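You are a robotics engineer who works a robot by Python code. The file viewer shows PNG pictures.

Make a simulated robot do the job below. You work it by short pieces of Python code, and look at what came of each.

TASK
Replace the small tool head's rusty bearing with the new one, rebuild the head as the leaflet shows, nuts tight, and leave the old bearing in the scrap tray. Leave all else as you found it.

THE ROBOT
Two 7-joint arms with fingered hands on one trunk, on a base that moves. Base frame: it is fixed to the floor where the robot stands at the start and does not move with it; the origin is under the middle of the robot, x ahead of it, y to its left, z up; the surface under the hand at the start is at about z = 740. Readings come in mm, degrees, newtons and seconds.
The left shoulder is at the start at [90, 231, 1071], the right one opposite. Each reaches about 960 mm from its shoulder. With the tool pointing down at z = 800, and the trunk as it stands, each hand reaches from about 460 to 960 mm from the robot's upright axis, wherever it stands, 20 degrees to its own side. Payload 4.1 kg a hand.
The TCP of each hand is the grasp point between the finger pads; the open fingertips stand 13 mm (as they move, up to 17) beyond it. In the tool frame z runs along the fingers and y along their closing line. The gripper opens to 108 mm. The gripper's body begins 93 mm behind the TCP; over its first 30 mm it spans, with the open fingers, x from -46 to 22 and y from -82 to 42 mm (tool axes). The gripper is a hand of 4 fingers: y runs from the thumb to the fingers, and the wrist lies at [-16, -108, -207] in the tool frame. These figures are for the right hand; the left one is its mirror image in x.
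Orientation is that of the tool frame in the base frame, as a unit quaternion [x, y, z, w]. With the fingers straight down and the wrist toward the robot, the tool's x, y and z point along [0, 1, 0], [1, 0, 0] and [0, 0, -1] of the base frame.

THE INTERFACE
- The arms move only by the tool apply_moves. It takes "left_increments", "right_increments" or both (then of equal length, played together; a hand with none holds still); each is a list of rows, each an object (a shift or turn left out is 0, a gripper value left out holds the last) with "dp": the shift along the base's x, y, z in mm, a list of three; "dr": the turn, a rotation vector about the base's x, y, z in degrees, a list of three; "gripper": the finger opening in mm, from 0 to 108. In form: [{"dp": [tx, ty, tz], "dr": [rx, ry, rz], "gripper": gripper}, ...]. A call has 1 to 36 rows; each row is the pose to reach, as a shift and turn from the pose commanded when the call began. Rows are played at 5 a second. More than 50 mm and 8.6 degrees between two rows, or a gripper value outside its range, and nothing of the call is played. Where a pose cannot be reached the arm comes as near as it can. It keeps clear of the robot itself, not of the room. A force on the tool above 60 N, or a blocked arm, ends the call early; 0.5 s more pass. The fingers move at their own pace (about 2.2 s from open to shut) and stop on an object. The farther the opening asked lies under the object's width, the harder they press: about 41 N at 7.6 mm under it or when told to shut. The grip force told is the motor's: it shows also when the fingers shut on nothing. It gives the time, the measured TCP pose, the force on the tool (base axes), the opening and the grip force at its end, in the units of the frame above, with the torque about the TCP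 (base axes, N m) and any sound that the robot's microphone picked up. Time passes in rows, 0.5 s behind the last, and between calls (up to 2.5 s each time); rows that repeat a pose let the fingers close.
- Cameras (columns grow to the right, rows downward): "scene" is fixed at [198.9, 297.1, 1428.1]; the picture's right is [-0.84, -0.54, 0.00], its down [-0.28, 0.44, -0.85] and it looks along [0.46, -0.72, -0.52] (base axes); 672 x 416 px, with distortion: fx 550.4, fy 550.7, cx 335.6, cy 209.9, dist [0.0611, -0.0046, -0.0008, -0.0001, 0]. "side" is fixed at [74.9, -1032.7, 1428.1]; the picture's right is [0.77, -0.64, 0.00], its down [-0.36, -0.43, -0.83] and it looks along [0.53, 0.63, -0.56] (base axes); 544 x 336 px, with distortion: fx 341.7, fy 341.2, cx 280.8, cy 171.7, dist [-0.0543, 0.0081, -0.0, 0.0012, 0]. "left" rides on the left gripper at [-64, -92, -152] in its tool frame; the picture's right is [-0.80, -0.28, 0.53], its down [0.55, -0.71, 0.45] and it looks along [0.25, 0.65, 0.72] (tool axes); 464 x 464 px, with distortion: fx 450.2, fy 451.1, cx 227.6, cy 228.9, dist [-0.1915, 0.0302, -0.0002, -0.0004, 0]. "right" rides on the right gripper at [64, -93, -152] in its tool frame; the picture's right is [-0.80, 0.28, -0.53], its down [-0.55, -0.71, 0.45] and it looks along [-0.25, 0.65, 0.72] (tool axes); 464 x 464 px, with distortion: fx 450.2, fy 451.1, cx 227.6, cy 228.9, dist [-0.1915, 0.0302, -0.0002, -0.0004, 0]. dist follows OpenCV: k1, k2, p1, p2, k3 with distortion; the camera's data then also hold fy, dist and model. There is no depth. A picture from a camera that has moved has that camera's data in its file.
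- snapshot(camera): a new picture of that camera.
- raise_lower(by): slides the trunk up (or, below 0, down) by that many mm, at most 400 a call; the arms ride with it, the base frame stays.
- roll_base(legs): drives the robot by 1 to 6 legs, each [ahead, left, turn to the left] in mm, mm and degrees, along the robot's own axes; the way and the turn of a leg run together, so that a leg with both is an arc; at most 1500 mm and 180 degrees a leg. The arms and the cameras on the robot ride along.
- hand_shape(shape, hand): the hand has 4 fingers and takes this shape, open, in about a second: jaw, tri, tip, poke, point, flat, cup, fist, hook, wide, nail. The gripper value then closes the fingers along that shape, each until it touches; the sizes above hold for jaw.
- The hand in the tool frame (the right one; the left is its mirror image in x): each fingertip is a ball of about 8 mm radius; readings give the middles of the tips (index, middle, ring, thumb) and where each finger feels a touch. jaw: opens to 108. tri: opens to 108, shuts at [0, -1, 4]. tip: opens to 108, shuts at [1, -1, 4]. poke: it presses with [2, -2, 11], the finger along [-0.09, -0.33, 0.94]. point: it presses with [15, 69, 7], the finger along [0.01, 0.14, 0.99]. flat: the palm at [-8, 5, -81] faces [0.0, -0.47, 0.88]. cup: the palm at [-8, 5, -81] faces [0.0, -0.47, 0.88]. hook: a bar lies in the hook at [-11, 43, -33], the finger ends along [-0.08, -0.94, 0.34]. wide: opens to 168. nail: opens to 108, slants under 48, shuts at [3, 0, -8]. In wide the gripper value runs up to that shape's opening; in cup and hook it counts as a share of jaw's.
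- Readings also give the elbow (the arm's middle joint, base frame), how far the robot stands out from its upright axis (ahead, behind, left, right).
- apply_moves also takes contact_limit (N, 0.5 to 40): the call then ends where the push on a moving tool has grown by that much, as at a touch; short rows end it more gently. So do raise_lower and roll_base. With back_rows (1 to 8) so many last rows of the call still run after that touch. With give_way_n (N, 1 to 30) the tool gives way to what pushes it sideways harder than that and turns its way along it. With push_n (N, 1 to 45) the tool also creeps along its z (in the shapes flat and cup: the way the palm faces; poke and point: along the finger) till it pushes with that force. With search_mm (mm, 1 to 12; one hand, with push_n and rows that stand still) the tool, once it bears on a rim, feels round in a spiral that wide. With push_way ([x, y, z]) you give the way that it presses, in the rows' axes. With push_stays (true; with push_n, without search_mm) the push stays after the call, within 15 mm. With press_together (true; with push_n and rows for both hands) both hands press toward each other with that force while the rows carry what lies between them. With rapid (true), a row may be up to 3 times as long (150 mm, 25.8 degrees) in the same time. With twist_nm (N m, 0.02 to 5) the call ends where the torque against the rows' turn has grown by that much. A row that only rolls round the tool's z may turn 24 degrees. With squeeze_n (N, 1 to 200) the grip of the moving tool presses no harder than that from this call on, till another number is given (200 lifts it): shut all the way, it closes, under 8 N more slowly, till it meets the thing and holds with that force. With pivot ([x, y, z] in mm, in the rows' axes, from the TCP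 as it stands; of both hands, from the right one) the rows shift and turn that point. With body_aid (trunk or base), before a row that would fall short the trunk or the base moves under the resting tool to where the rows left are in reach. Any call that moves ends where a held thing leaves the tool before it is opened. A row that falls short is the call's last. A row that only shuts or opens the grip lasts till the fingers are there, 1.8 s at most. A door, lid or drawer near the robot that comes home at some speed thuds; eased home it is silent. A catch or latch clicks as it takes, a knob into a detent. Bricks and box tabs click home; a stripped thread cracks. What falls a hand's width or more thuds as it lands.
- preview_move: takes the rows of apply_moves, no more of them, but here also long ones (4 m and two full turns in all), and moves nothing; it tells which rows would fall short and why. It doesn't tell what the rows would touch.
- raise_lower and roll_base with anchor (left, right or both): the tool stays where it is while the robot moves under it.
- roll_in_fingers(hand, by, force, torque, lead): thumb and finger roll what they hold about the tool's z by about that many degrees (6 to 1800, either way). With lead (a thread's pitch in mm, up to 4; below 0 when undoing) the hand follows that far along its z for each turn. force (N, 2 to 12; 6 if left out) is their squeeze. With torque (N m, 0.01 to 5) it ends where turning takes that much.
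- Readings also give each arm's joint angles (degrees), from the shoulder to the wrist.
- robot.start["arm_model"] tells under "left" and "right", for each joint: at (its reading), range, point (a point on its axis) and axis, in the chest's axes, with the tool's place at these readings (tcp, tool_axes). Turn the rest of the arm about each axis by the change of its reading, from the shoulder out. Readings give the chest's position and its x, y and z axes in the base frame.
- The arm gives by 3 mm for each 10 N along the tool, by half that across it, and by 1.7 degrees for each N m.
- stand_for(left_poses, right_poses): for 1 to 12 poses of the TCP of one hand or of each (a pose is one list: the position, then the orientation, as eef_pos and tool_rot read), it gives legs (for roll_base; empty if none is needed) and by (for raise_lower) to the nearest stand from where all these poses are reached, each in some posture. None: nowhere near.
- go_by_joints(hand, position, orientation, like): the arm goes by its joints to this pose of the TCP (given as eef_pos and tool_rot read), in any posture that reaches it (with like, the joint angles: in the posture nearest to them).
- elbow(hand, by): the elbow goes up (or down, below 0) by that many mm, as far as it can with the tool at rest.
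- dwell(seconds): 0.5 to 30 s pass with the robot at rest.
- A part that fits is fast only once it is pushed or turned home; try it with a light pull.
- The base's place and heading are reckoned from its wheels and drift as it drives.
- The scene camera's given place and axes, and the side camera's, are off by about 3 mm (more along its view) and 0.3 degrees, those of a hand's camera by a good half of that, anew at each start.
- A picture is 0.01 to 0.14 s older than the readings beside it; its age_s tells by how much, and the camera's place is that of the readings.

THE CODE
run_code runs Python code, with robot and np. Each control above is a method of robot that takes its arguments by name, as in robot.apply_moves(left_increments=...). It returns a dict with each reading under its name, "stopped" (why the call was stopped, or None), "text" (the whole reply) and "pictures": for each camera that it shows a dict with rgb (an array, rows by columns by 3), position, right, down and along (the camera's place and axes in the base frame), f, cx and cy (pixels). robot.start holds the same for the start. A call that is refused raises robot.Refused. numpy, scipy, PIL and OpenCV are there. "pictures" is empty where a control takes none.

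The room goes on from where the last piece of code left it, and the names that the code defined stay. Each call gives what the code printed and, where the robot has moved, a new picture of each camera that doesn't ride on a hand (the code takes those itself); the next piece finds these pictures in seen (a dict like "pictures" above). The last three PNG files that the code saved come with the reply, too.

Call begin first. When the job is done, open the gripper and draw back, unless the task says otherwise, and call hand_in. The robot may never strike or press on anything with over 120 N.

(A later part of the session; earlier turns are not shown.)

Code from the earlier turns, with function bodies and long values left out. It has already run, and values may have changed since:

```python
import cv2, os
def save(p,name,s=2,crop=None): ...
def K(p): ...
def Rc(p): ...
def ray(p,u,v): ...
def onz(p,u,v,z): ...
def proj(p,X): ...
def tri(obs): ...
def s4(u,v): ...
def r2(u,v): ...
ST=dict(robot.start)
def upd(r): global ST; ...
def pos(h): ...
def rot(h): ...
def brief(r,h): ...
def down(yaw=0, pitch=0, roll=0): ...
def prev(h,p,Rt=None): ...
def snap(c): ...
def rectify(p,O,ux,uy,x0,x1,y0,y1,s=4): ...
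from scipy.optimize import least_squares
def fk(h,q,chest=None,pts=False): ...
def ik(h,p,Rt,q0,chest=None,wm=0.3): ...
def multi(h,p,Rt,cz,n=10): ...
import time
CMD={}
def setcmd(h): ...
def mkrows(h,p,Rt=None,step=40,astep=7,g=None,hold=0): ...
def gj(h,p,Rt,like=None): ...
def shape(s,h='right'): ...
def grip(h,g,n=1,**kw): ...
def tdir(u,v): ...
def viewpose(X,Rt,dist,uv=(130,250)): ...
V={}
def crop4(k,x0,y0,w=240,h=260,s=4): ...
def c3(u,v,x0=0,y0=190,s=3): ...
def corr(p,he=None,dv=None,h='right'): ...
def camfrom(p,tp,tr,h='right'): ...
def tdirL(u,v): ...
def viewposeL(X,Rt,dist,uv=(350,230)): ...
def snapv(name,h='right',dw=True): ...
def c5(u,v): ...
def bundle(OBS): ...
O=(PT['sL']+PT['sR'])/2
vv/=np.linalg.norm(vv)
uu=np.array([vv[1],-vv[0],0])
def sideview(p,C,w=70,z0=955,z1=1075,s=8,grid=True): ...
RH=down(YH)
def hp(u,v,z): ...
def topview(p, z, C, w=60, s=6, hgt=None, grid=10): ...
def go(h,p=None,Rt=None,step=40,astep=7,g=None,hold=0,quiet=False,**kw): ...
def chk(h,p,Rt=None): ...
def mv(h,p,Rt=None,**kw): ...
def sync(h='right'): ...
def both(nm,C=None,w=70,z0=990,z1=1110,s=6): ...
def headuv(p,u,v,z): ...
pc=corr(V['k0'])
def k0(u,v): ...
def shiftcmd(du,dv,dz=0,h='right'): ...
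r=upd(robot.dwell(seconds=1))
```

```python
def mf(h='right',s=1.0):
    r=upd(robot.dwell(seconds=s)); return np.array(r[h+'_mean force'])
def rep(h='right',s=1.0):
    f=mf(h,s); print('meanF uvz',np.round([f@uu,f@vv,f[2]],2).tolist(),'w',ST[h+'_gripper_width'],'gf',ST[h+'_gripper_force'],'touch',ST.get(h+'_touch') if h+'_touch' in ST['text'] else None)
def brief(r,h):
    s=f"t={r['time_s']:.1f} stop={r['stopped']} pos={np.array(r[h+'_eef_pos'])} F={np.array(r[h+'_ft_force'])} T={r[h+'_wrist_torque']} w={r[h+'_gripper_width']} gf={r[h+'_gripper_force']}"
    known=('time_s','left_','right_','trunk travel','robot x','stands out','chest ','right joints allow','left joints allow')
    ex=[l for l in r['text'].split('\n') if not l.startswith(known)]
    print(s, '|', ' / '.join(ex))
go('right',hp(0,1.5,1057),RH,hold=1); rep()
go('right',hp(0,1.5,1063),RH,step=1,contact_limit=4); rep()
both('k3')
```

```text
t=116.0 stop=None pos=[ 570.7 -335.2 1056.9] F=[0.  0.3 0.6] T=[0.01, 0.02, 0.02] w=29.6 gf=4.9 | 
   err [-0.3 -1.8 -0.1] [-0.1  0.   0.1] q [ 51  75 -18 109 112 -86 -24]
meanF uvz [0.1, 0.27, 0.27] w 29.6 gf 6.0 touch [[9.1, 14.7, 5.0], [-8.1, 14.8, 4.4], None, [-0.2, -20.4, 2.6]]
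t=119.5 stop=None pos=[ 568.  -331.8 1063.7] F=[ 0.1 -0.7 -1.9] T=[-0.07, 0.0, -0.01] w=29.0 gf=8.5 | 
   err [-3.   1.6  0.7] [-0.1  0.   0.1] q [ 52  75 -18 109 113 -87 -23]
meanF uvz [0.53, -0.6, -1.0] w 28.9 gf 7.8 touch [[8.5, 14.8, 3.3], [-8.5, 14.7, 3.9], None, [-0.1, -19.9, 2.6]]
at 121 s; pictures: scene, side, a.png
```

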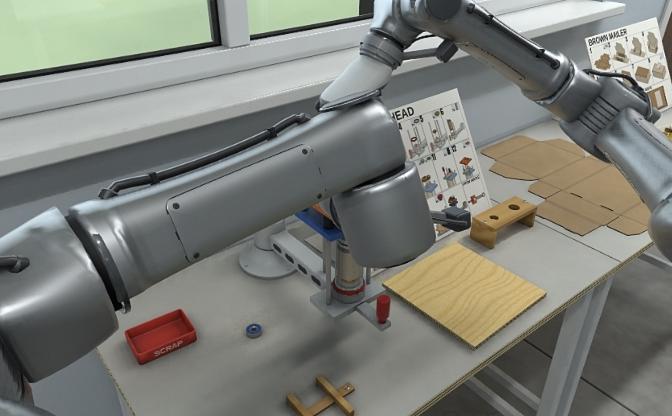

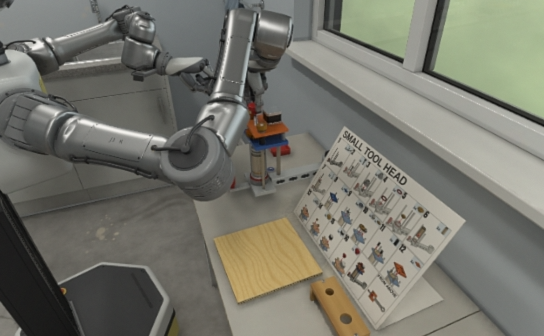

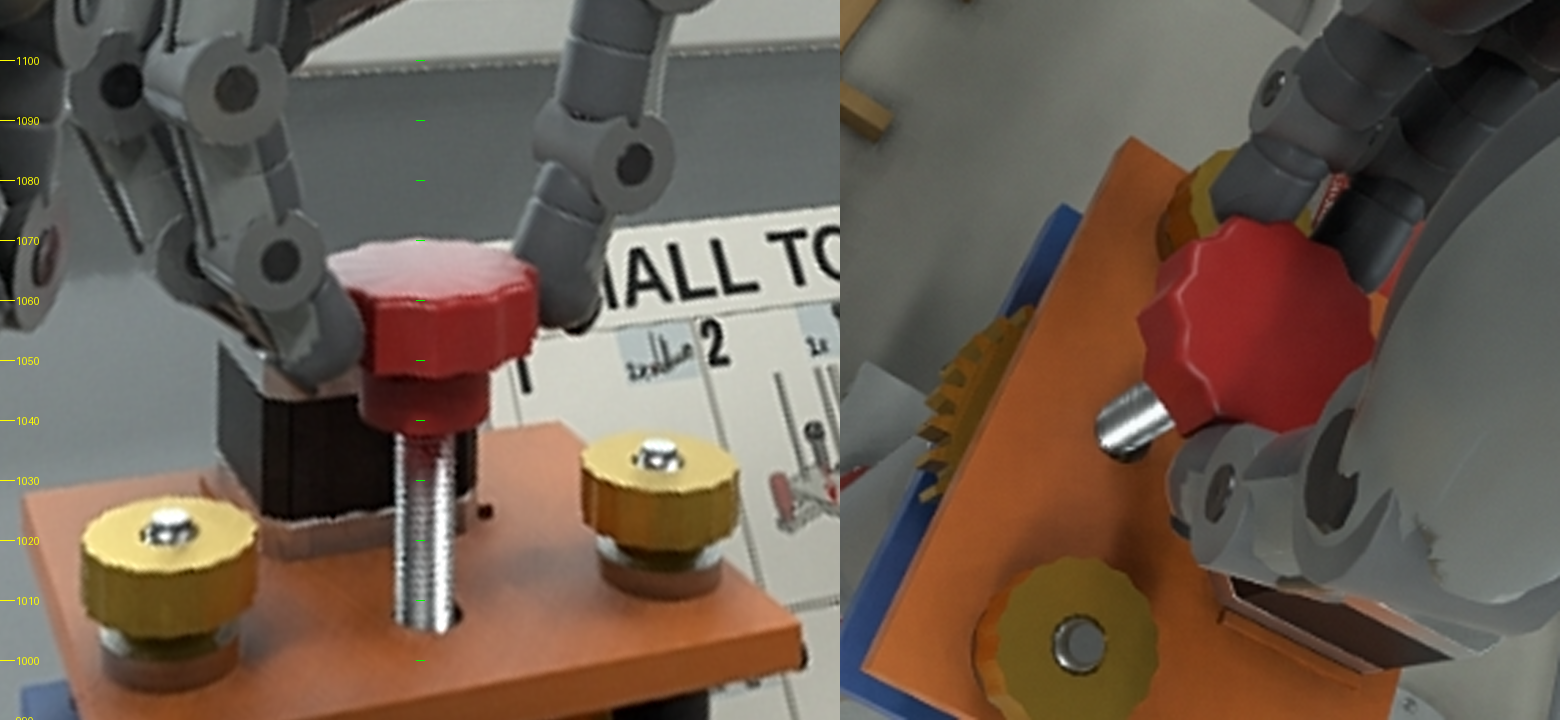

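```python
save(np.hstack([sideview(corr(V[k],h='left'),O,45,860,1075,5) for k in ('Lk1','Lk2','Lk3')]),'a.png',1)
for k in ('Lk0','Lk1','Lk2','Lk3'): print(V[k]['pos_given'])
```

```text
[ 352.8 -153.6 1142.1]
[ 352.8 -153.6 1142.1]
[ 352.7 -153.5 1142.1]
[ 352.8 -153.6 1142.1]
at 121 s; pictures: a.png
```

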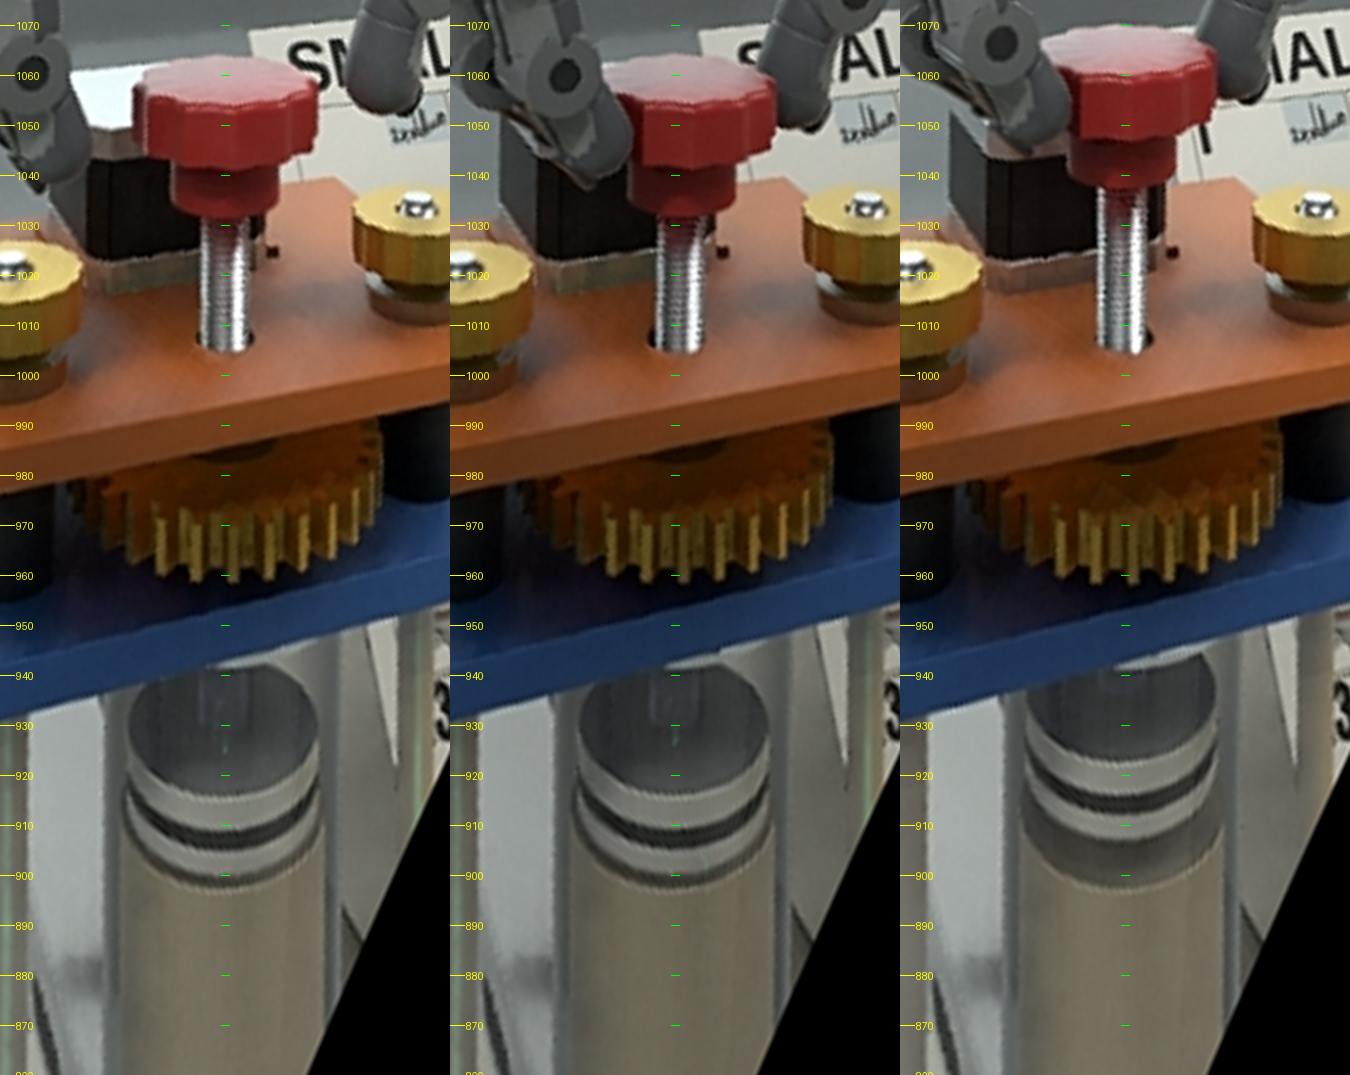

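```python
ims=[]
for du,dv in ((0.7,0.7),(1.4,0.0),(0.7,0.0)):
    go('right',hp(du,dv,1063),RH,hold=1,quiet=True); rep()
    p=snapv('Lt','left',False); ims.append(sideview(corr(p,h='left'),O,35,880,1075,5))
save(np.hstack(ims),'a.png',1)
```

```text
meanF uvz [-0.02, 0.15, -1.06] w 29.2 gf 7.9 touch [[8.3, 15.7, 4.0], [-7.9, 14.9, 3.8], None, [-0.1, -18.9, 2.5]]
meanF uvz [-0.01, -0.16, -1.07] w 29.4 gf 8.1 touch [[7.9, 16.1, 3.7], [-8.3, 16.6, 3.1], None, [-0.3, -19.1, 2.3]]
meanF uvz [-0.04, 0.02, -1.08] w 29.4 gf 7.7 touch [[8.3, 16.5, 4.1], [-7.8, 17.0, 3.7], None, [0.4, -19.2, 3.2]]
at 127 s; pictures: scene, side, a.png
```

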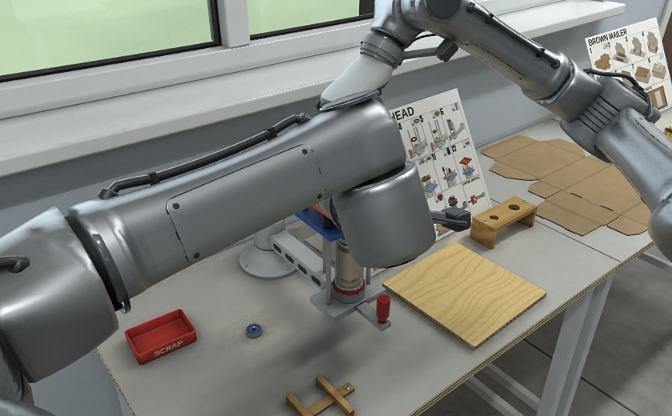

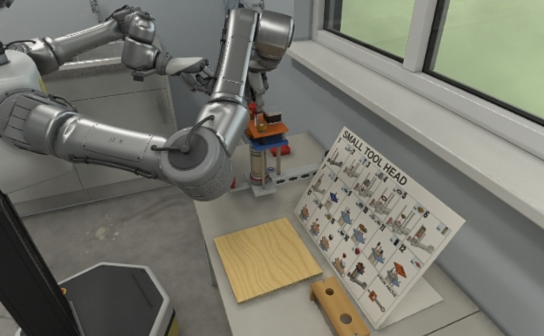

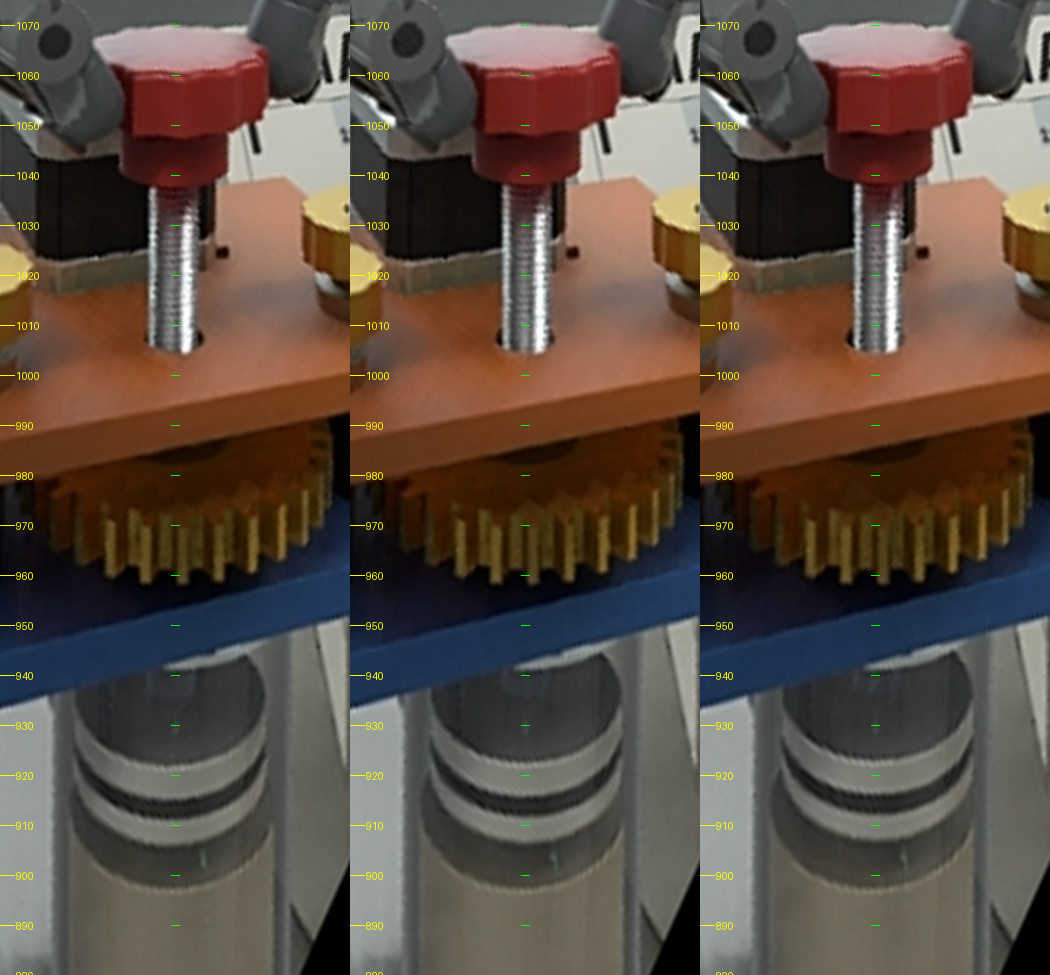

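```python
r=go('right',hp(0.9,0.2,1093),RH,step=2,contact_limit=3); rep()
p=snapv('Lt','left',False); save(sideview(corr(p,h='left'),O,55,880,1110,5),'a.png',1)
```

```text
t=130.2 stop=stopped in row 15 (right hand): the force on the tool changed by as much as was asked; the commanded pose now lies on the row's line, as far along as the tool got pos=[ 571.  -335.  1085.9] F=[-0.4  0.3 -2.7] T=[0.02, -0.02, -0.01] w=29.4 gf=8.5 | stopped in row 15 (right hand): the force on the tool changed by as much as was asked; the commanded pose now lies on the row's line, as far along as the tool got
   err [0. 0. 0.] [0. 0. 0.] q [ 55  75 -17 107 114 -89 -23]
meanF uvz [-0.18, 0.0, -2.38] w 29.9 gf 7.9 touch [[7.9, 15.5, 4.4], [-7.7, 15.8, 3.8], None, [0.0, -19.2, 2.7]]
at 131 s; pictures: scene, side, a.png
```

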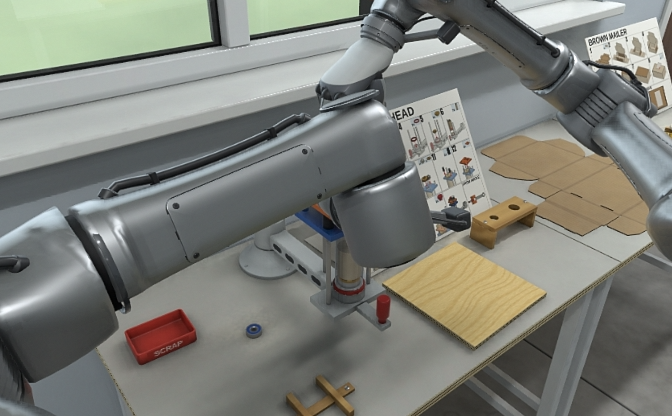

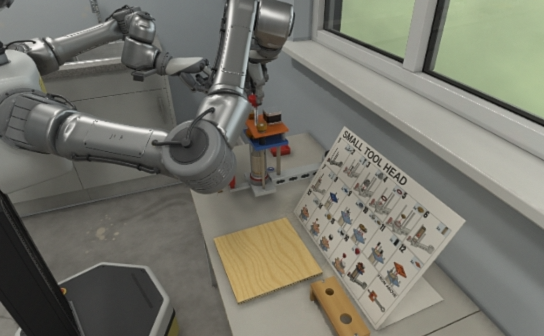

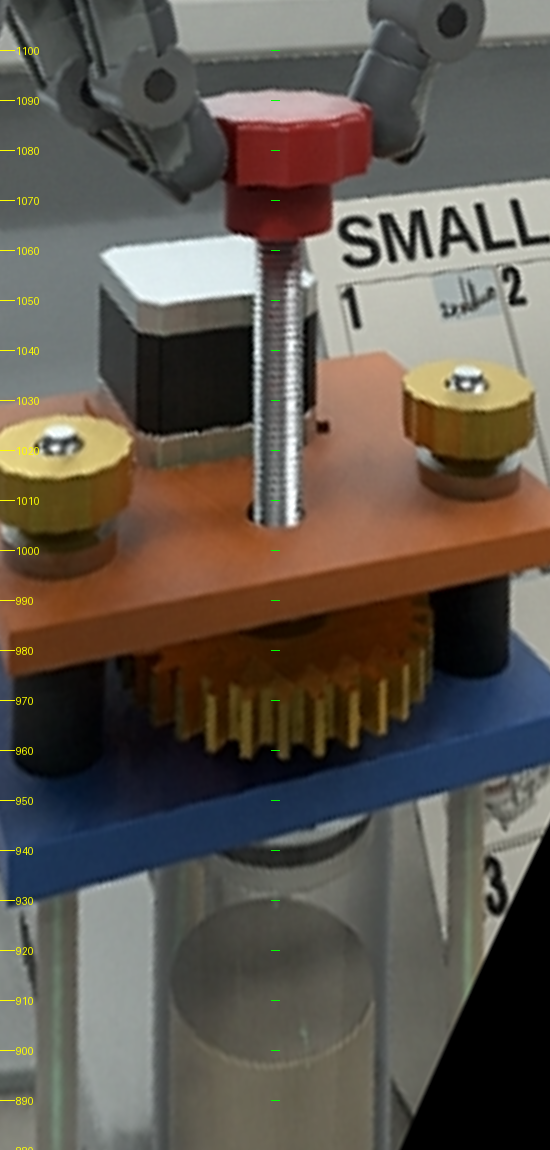

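```python
CMD['right']=(hp(0.9,0.2,1086),RH)
grip('right',0,2,squeeze_n=15); rep()
for i in range(10):
    go('right',CMD['right'][0]+[0,0,0.6],RH,quiet=True); f=mf('right',0.5); print(CMD['right'][0][2].round(1),f, ST['right_gripper_width'],[l for l in ST['text'].split('\n') if 'sound' in l or 'heard' in l])
    if f[2]<-8 or f[2]>-0.8: break
p=snapv('Lt','left',False); save(sideview(corr(p,h='left'),O,55,880,1110,5),'a.png',1)
```

```text
grip->0: w=28.9 gf=14.8 F=[-0.4, -0.4, -2.6] tips=[[10.4, 20.5, 4.0], [-9.9, 20.5, 4.5], [-27.0, -5.2, -71.1], [-1.9, -25.2, 3.5]] {'right_touch': [[8.0, 15.4, 5.5], [-7.4, 14.8, 4.1], None, [0.2, -19.0, 2.8]]}
meanF uvz [-0.26, 0.11, -2.69] w 28.3 gf 15.5 touch [[8.1, 16.7, 5.3], [-7.8, 14.9, 4.3], None, [0.3, -19.7, 3.2]]
1086.6 [-0.1  0.3 -2.7] 28.3 []
1087.2 [-0.7 -0.  -5. ] 27.9 []
1087.8 [-0.6 -0.7 -7.5] 28.4 []
1088.4 [0.4 0.  0.1] 28.5 []
at 139 s; pictures: scene, side, a.png
```

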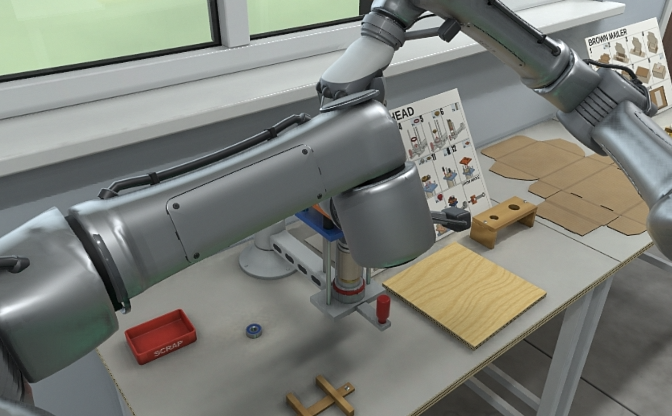

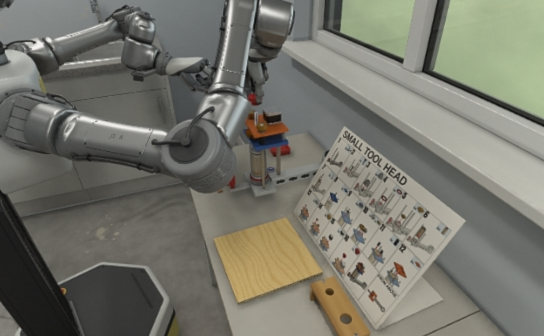

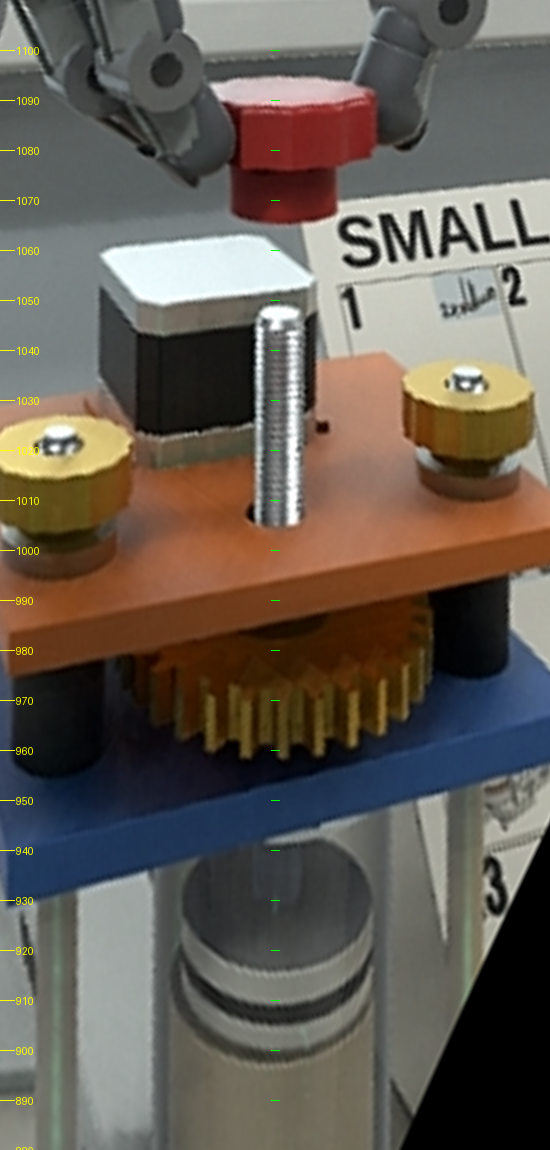

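```python
snapv('knob_held')
mv('right',hp(0,0,1110),RH,quiet=True)
mv('right',hp(-60,-230,1090),RH,quiet=True)
KP=(-15,-290)
mv('right',hp(*KP,900),RH,quiet=True)
mv('right',hp(*KP,782),RH,step=30,hold=1)
snapv('t'); save(V['t'],'r.png',2)
```

```text
t=145.7 stop=None pos=[ 463.1 -604.6  783.4] F=[ 0.6 -0.3 -0.8] T=[0.01, -0.01, -0.02] w=28.2 gf=15.1 | 
   err [-1.   0.4  1.4] [-0.1  0.   0.1] q [  3  73   3  86 108 -85 -75]
at 146 s; pictures: scene, side, r.png
```

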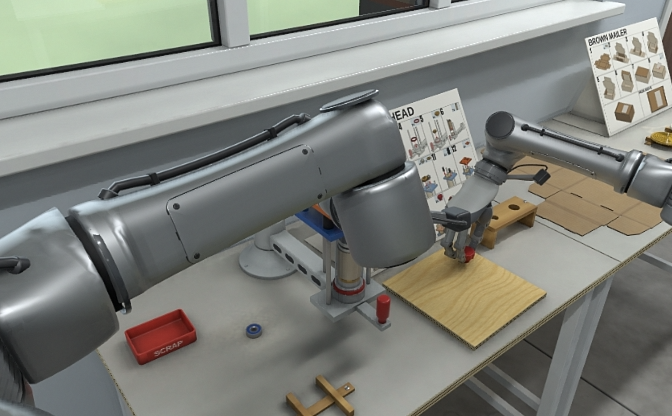

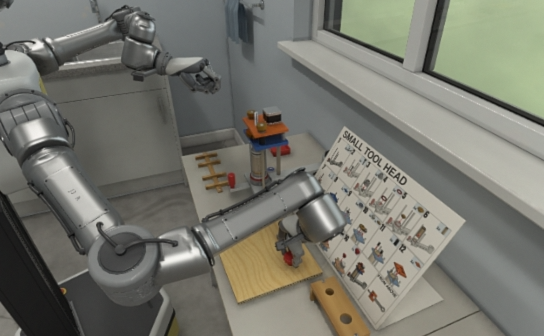

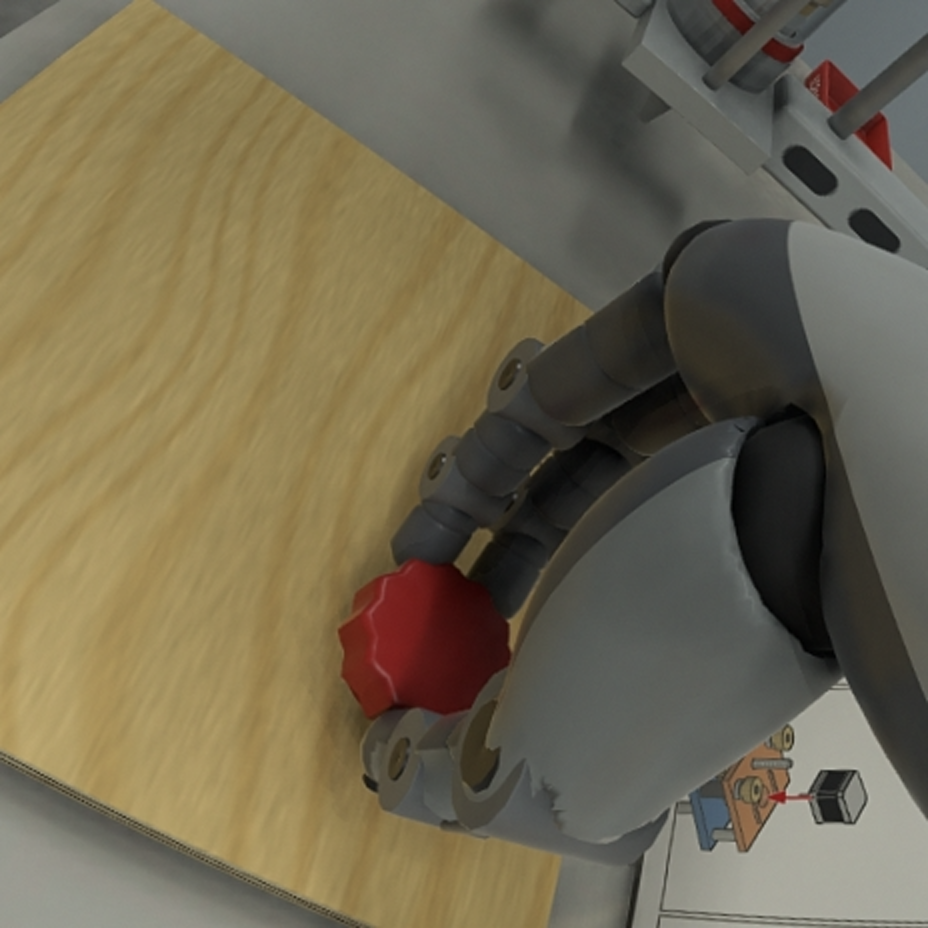

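```python
def stepF(h,p,Rt=None,n=3,**kw):
    rows=mkrows(h,p,Rt,step=50,astep=8); assert len(rows)==1
    r=upd(robot.apply_moves(**{h+'_increments':rows*n},**kw))
    if r['stopped']: print('STOP',r['stopped']); CMD[h]=(pos(h),CMD[h][1] if Rt is None else Rt)
    else: CMD[h]=(np.array(p,float),CMD[h][1] if Rt is None else Rt)
    ex=[l for l in r['text'].split('\n') if not l.startswith(('time_s','left_','right_','trunk travel','robot x','stands out','chest ','right joints allow','left joints allow'))]
    if ex: print(ex)
    f=mf(h,0.5); return np.array([f@uu,f@vv,f[2]])
def lower(h,zmin,step=1.0,lim=1.0,f0=None,verbose=True,lat=6):
    if f0 is None: f0=mf(h,1.0)[2]
    log=[]
    while CMD[h][0][2]>zmin+1e-6:
        p=CMD[h][0].copy(); p[2]=max(zmin,p[2]-step); f=stepF(h,p,n=1); log.append((round(p[2],1),*np.round(f,1).tolist()))
        if f[2]-f0>lim or np.hypot(f[0],f[1])>lat: break
    if verbose: print('f0',round(f0,2),' '.join(f"{a}:({b},{c},{d})" for a,b,c,d in log))
    return f[2]-f0>lim
t0=time.time()
go('right',hp(*KP,774),RH,step=4,quiet=True)
lower('right',758,1.0,1.0)
print(time.time()-t0)
snapv('knob_down')
```

```text
f0 -0.01 773.0:(-0.1,0.2,0.1) 772.0:(0.1,-0.3,1.3)
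5.965566635131836
at 151 s; pictures: scene, side
```

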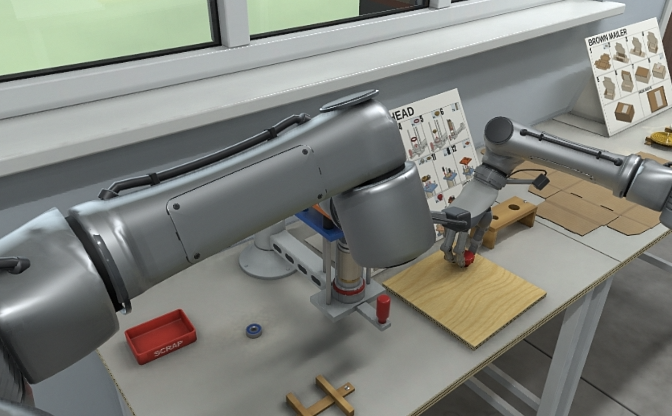

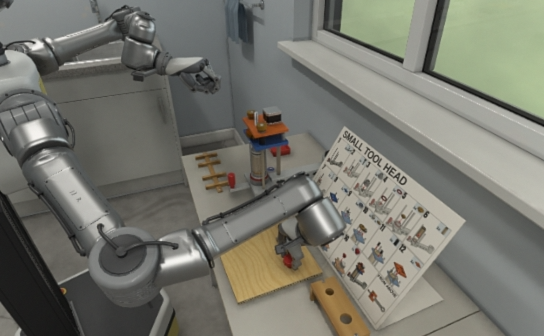

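```python
print(stepF('right',hp(*KP,771.6)))
PLACE={'knob':CMD['right']}
grip('right',56,2); snapv('knob_rel')
go('right',hp(*KP,830),RH,step=15,quiet=True); snapv('t')
save(np.hstack([V[k]['rgb'][200:464,60:324] for k in ('knob_down','knob_rel','t')]),'a.png',2)
# motor geometry from the earlier views
def cc(k,u,v): return (corr(V[k]),*c3(u,v))
for nm,obs in dict(mBL=[cc('h110',615,440),cc('h27',597,166),cc('h-18',1185-720,67)],mBR=[cc('h110',460,531),cc('h27',663,332),cc('h-18',1330-720,165),cc('h72',1315-720,488)],mFR=[cc('h110',364,338),cc('h27',508,375),cc('h72',1143-720,385),cc('h-50',538,241)],mFL=[cc('h110',516,272),cc('h72',1220-720,229),cc('h-18',1108-720,206),cc('h-50',355,233)]).items():
    X,e=tri(obs); print(nm,round((X-O)@uu,1),round((X-O)@vv,1),round(X[2],1),e)
```

```text
[ 0.2 -0.2  1.4]
grip->56: w=55.9 gf=0.0 F=[0.0, -0.5, -0.4] tips=[[9.3, 35.1, 3.5], [-8.9, 36.3, 4.3], [-27.9, -8.0, -59.4], [-3.1, -36.1, 3.3]] {}
mBL 63.4 18.8 1044.5 [0.3, 0.6, 0.4]
mBR 63.9 -18.9 1044.5 [0.8, 0.3, 0.2, 0.7]
mFR 25.9 -18.8 1045.5 [1.0, 0.7, 0.6, 0.8]
mFL 26.1 18.6 1043.9 [0.4, 0.4, 0.9, 0.8]
at 157 s; pictures: scene, side, a.png
```

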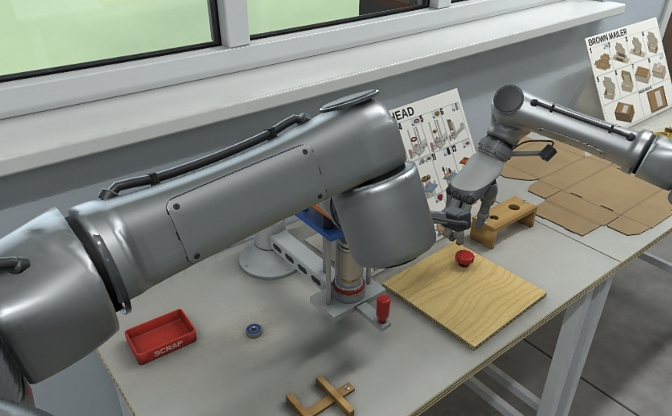

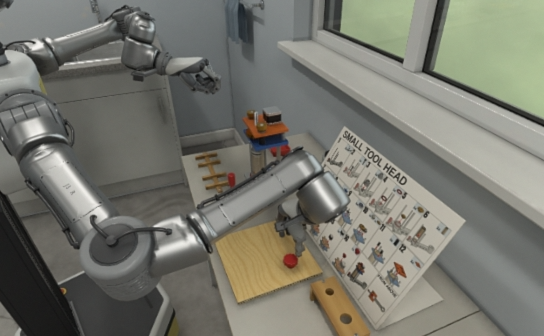

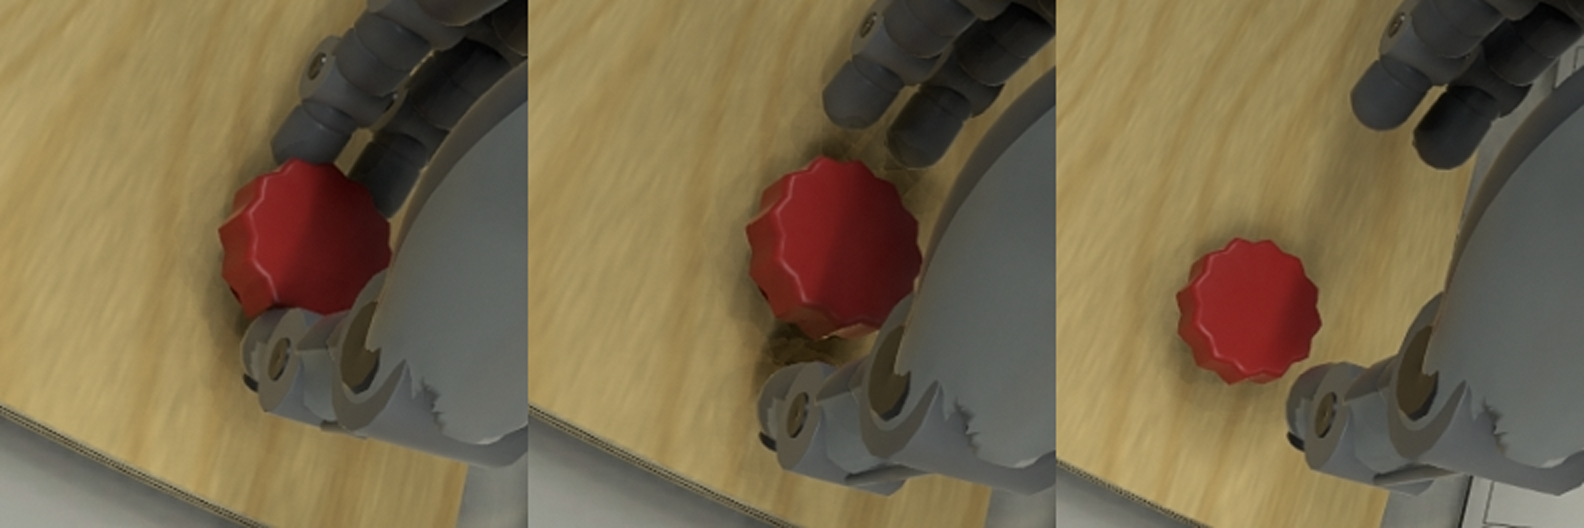

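```python
def up_from_board():
    p=CMD['right'][0].copy(); p[2]=1000; mv('right',p,RH,quiet=True)
    mv('right',hp(-20,-130,1100),RH,quiet=True)
def to_board(u,v,z=800):
    p=CMD['right'][0].copy(); p[2]=max(p[2],1100); mv('right',p,quiet=True)
    mv('right',hp(-40,-170,1090),RH,quiet=True)
    mv('right',hp(u,v,950),RH,quiet=True)
    mv('right',hp(u,v,z),RH,step=30,hold=1)
up_from_board()
mv('right',hp(44.8,0,1085),RH,g=64,hold=2)
p=snapv('m0'); pc=corr(p)
save(np.hstack([topview(pc,1029.6,hp(20,0,0),70,5),topview(pc,1044.5,hp(20,0,0),70,5)]),'a.png',1)
```

```text
t=163.3 stop=None pos=[ 608.  -349.7 1086.3] F=[0.1 0.1 0. ] T=[-0.02, -0.02, -0.01] w=63.1 gf=0.1 | 
   err [-5.  -0.6  1.3] [-0.1  0.   0.1] q [ 59  70 -18  97 110 -95 -26]
at 164 s; pictures: scene, side, a.png
```

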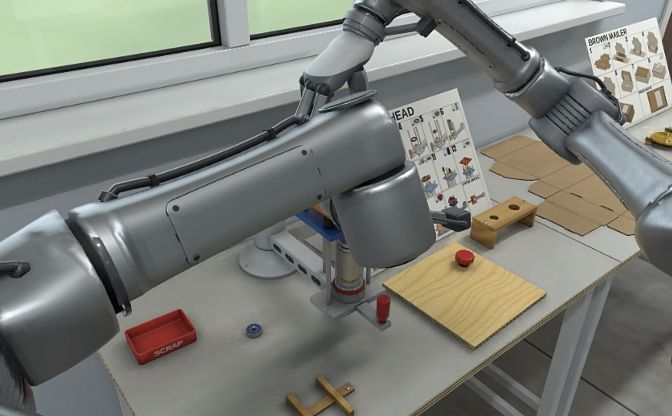

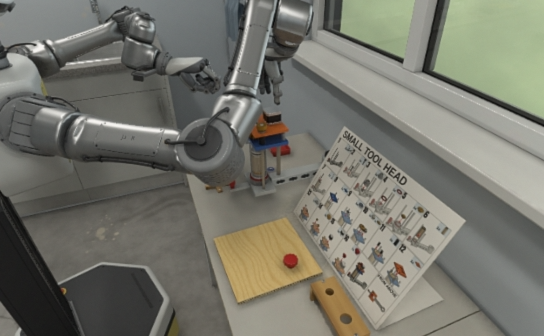

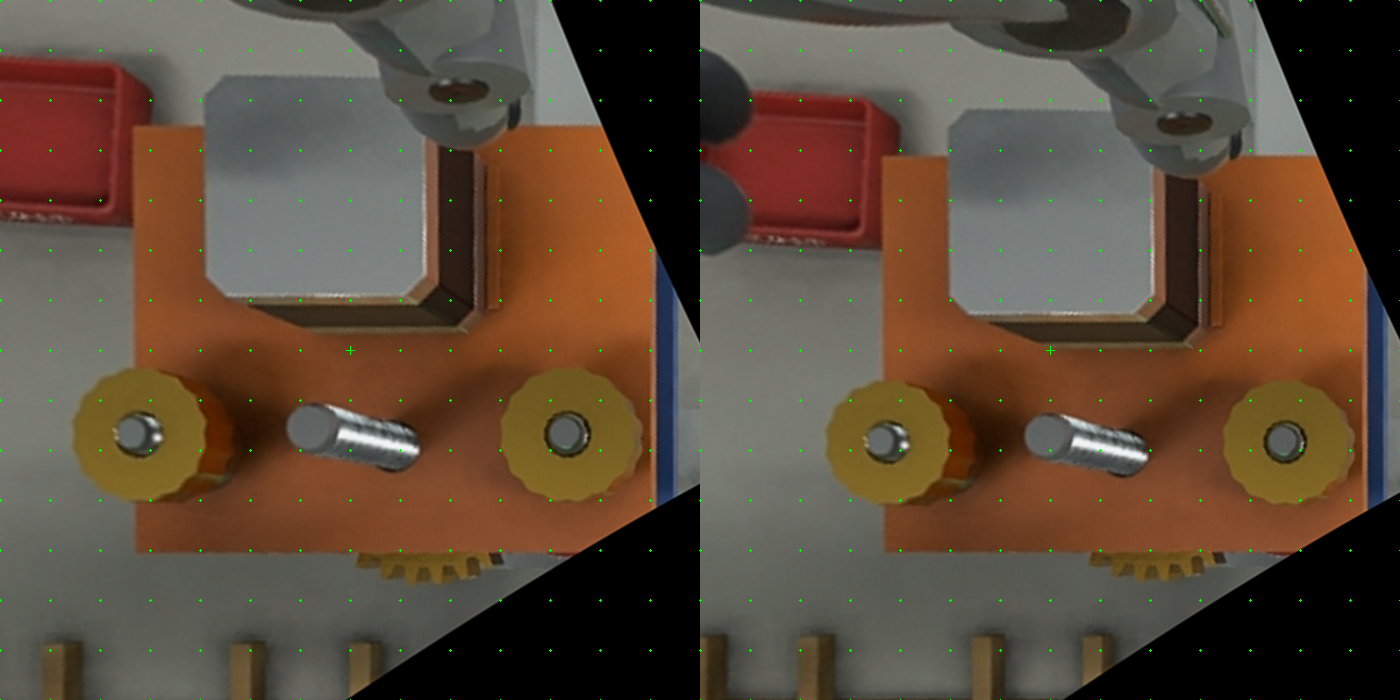

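```python
def fitcirc(p,C,r,rng=2.5,n=72,arc=None,sign=0,chan=None,show=False):
    # edge fit of a horizontal circle at height C[2]; returns (u,v,r) in head coordinates
    s=8; w=r+rng+3
    im=rectify(p,np.array(C,float),uu,vv,-w,w,-w,w,s).astype('f4')
    im=cv2.GaussianBlur(im,(0,0),2)
    from scipy.ndimage import map_coordinates
    th=np.linspace(0,2*np.pi,n,endpoint=False) if arc is None else np.radians(np.linspace(*arc,n))
    rs=np.arange(r-rng,r+rng,0.05); pts=[];ws=[]
    for t in th:
        x=(w+rs*np.cos(t))*s;y=(w+rs*np.sin(t))*s
        pr=np.stack([map_coordinates(im[...,c],[y,x],order=1) for c in range(3)],1)
        g=np.gradient(pr,axis=0); g=np.linalg.norm(g,axis=1) if sign==0 else sign*(g@(np.ones(3) if chan is None else np.array(chan)))
        i=np.argmax(g); pts.append((rs[i]*np.cos(t),rs[i]*np.sin(t))); ws.append(g[i])
    pts=np.array(pts)
    f=lambda x: np.hypot(pts[:,0]-x[0],pts[:,1]-x[1])-x[2]
    sol=least_squares(f,[0,0,r],loss='cauchy',f_scale=0.25)
    d=np.array(C,float)-O
    return np.array([d@uu+sol.x[0],d@vv+sol.x[1],sol.x[2],np.mean(np.abs(sol.fun)<0.4)])
def uvz(d): return np.array([d@uu,d@vv,d[2]])
def meas():
    p=snapv('t'); pc=corr(p)
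    a=fitcirc(pc,hp(2,-43.6,1027.5),13.6,3.5); 
    print('nutR',np.round(a,2).tolist(),'read',uvz(pos('right')-CMD['right'][0]),'camgiven',uvz(p['pos_given']-p['position']),'chest',ST['chest position'],ST['robot x, y, heading'],np.round(ST['right_joint angles']).astype(int))
meas(); robot.dwell(seconds=3); meas()
go('right',hp(44.8,0,1085),RH,hold=3,quiet=True); meas()
go('right',hp(44.8,0,1095),RH,hold=1,quiet=True); meas()
go('right',hp(44.8,0,1085),RH,hold=1,quiet=True); meas()
go('right',hp(54.8,0,1085),RH,hold=1,quiet=True); meas()
go('right',hp(44.8,0,1085),RH,hold=1,quiet=True); meas()
go('right',hp(34.8,0,1085),RH,hold=1,quiet=True); meas()
go('right',hp(44.8,0,1085),RH,hold=1,quiet=True); meas()
```

```text
nutR [3.55, -43.04, 13.48, 0.81] read [-3.5 -0.8  1.9] camgiven [-4.6 -1.4  1.9] chest [4.4, -1.9, 1111.1] [-0.1, 0.3, 0.1] [ 59  70 -18  97 110 -95 -26]
nutR [3.54, -43.03, 13.48, 0.79] read [-3.5 -0.8  1.9] camgiven [-4.6 -1.4  1.9] chest [4.4, -1.9, 1111.1] [-0.1, 0.3, 0.1] [ 59  70 -18  97 110 -95 -26]
nutR [3.55, -43.03, 13.48, 0.79] read [-3.5 -0.8  1.9] camgiven [-4.6 -1.4  1.9] chest [4.4, -1.9, 1111.1] [-0.1, 0.3, 0.1] [ 59  70 -18  97 110 -95 -26]
nutR [3.49, -43.7, 13.51, 0.82] read [-4.  -1.7  1.3] camgiven [-4.7 -0.5  1.6] chest [4.4, -1.9, 1111.1] [-0.1, 0.3, 0.1] [ 60  70 -18  97 111 -96 -26]
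nutR [3.32, -42.94, 13.55, 0.78] read [-3.4 -2.8  2. ] camgiven [-4.8 -1.   0.7] chest [4.4, -1.9, 1111.1] [-0.1, 0.3, 0.1] [ 59  70 -18  97 110 -95 -26]
nutR [3.11, -42.95, 13.59, 0.69] read [-3.9 -2.4  1.9] camgiven [-4.2 -1.6  0.6] chest [4.5, -1.9, 1111.1] [-0.1, 0.3, 0.1] [ 60  69 -19  95 109 -96 -28]
nutR [2.79, -44.08, 13.56, 0.81] read [-3.4 -0.9  1.1] camgiven [-3.8 -0.5  1.6] chest [4.4, -1.9, 1111.1] [-0.1, 0.3, 0.1] [ 59  70 -18  97 110 -95 -26]
nutR [2.13, -43.48, 13.56, 0.82] read [-2.5 -0.4  0.7] camgiven [-2.6 -2.6  0.7] chest [4.4, -1.9, 1111.1] [-0.1, 0.3, 0.1] [ 58  70 -17  99 111 -94 -25]
nutR [2.22, -43.41, 13.62, 0.82] read [-2.3 -0.4  1.6] camgiven [-4.2 -0.4  0.5] chest [4.5, -1.9, 1111.1] [-0.1, 0.3, 0.1] [ 59  70 -18  97 110 -95 -26]
at 177 s; pictures: scene, side
```

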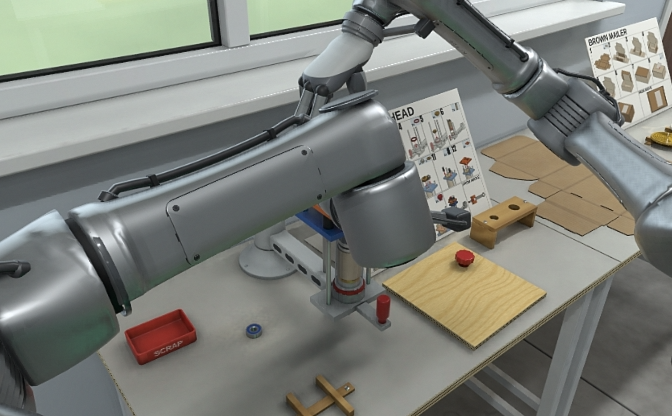

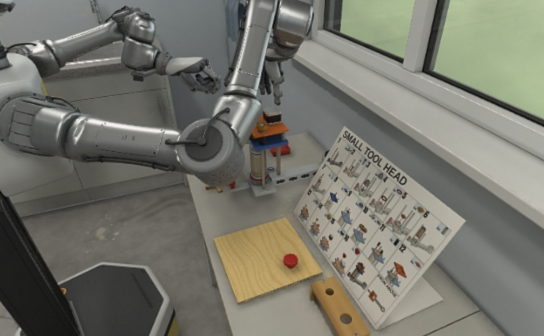

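```python
def est(nm='t',h='right',gain=0.6):
    # blend the readings into the tracked pose, and return a corrected camera
    p=snapv(nm,h); e=0.5*((pos(h)-CMD[h][0])+(p['pos_given']-p['position'])); e[2]+=0.5
    CMD[h]=(CMD[h][0]+gain*e,CMD[h][1]); q=camfrom(p,*CMD[h],h); q['pos_given']=p['pos_given']; V[nm]=q
    return corr(q,h=h),e
def fix(feats,nm='t',gain=0.6,rng=2.5):
    # feats: list of (u,v,z,r[,kwargs]) circles of known place; shifts the tracked pose so that they fit
    pc,e=est(nm,gain=gain); ds=[]
    for f in feats:
        kw=f[4] if len(f)>4 else {}
        a=fitcirc(pc,hp(*f[:3]),f[3],rng,**kw); a=fitcirc(pc,hp(a[0],a[1],f[2]),f[3],1.2,**kw); ds.append((a[0]-f[0],a[1]-f[1],a[2],a[3]))
    ds=np.array(ds); d=np.average(ds[:,:2],axis=0,weights=ds[:,3]**2+1e-3)
    shiftcmd(-d[0],-d[1]); q=camfrom(V[nm],*CMD['right']); V[nm]=q
    print('fix: readings off',uvz(e),'features',np.round(ds,2).tolist()); return corr(q)
NR=(0,-43.6,1027.5,13.55);NL=(0,43.6,1027.5,13.55)
pc=fix([NR,NL],gain=1.0)
go('right',hp(44.8,0,1060),RH,step=15,quiet=True)
pc=fix([NR,NL])
go('right',hp(44.8,0,1037),RH,step=8,quiet=True,hold=1)
pc=fix([NR])
go('right',hp(44.8,0,1037),RH,quiet=True); rep()
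both('m1',O)
```

```text
fix: readings off [-3.3 -0.4  1.6] features [[-0.86, 0.16, 13.72, 0.85], [-0.96, 1.05, 13.63, 1.0]]
fix: readings off [-0.4  0.3 -0.9] features [[-0.1, -0.76, 13.66, 0.85], [-0.23, -0.21, 13.57, 0.99]]
fix: readings off [ 1.9 -1.3  0.1] features [[-0.17, -0.74, 13.6, 0.94]]
meanF uvz [-0.12, -0.06, 0.08] w 63.1 gf 0.2 touch None
at 182 s; pictures: scene, side, a.png
```

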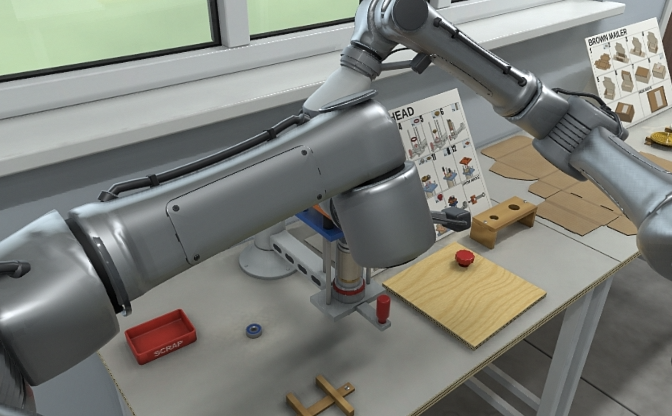

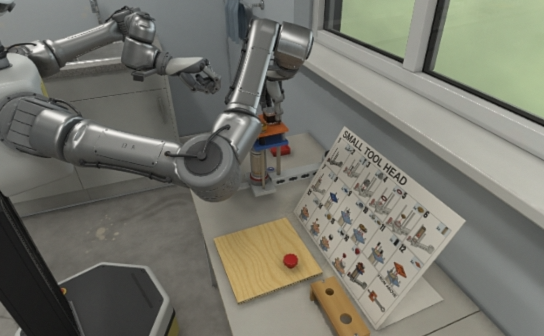

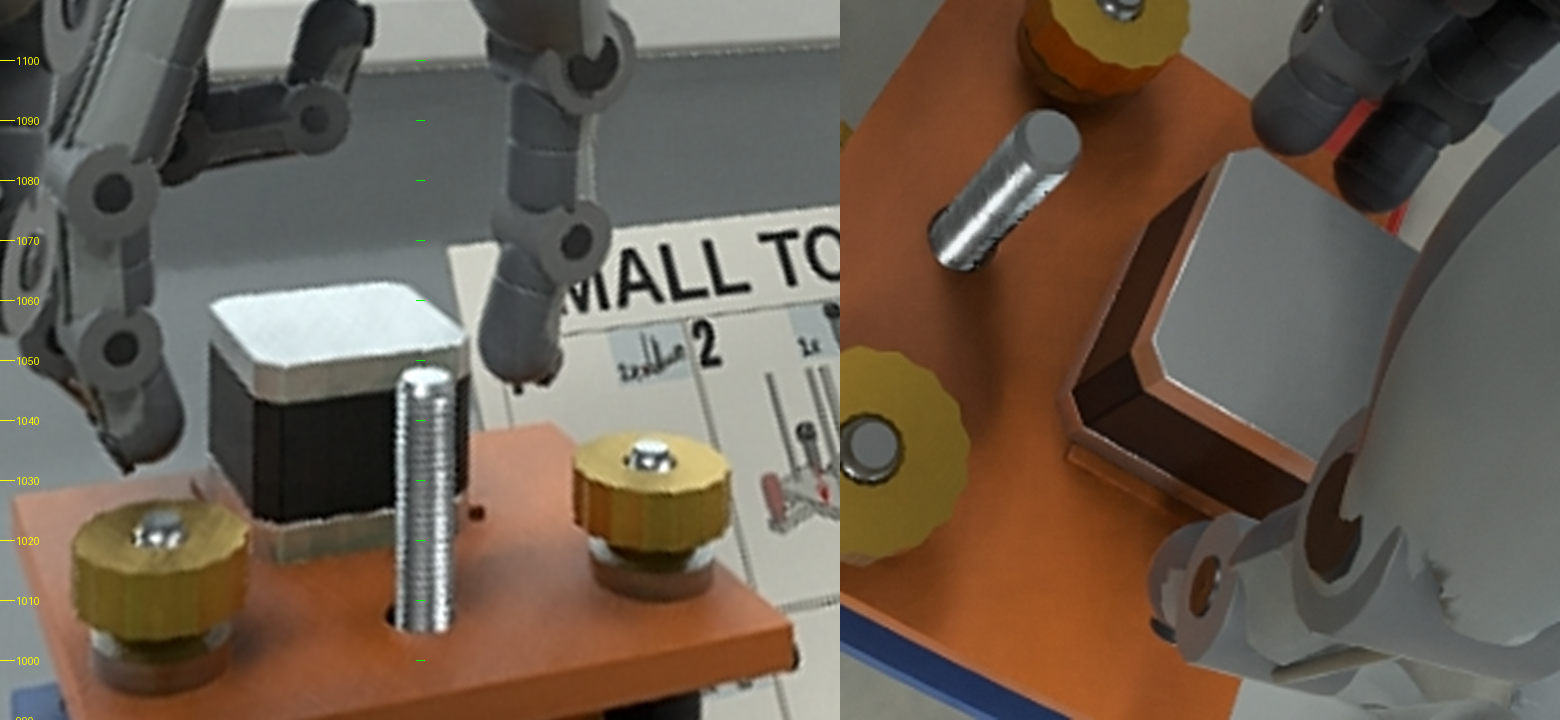

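```python
grip('right',0,3,squeeze_n=18); rep(); snapv('motor_grip'); snapv('Lmotor_grip','left',False)
def lift(h,dz,step=1.0,lim=8):
    z1=CMD[h][0][2]+dz; log=[]
    while CMD[h][0][2]<z1-1e-6:
        p=CMD[h][0].copy(); p[2]=min(z1,p[2]+step); f=stepF(h,p,n=1); log.append((round(p[2],1),*np.round(f,1).tolist()))
        if f[2]<-lim: print('LIMIT'); break
    print(' '.join(f"{a}:({b},{c},{d})" for a,b,c,d in log))
lift('right',4,1,10); 
both('m2',O)
```

```text
grip->0: w=35.2 gf=18.1 F=[0.2, 0.9, 0.0] tips=[[9.6, 25.7, 3.8], [-8.9, 24.8, 3.7], [-26.9, -6.4, -69.0], [-2.7, -28.1, 2.9]] {'right_touch': [[8.9, 21.1, 4.6], [-9.1, 20.7, 3.3], None, [-2.3, -21.7, 3.1]]}
meanF uvz [0.23, 1.12, -0.01] w 35.3 gf 18.0 touch [[9.4, 20.2, 4.2], [-9.3, 19.4, 3.9], None, [-2.0, -21.8, 3.1]]
1038.0:(0.0,0.0,-2.7) 1039.0:(0.2,0.2,-2.5) 1040.0:(0.1,0.1,-2.8) 1041.0:(0.0,-0.1,-2.4)
at 192 s; pictures: scene, side, a.png
```

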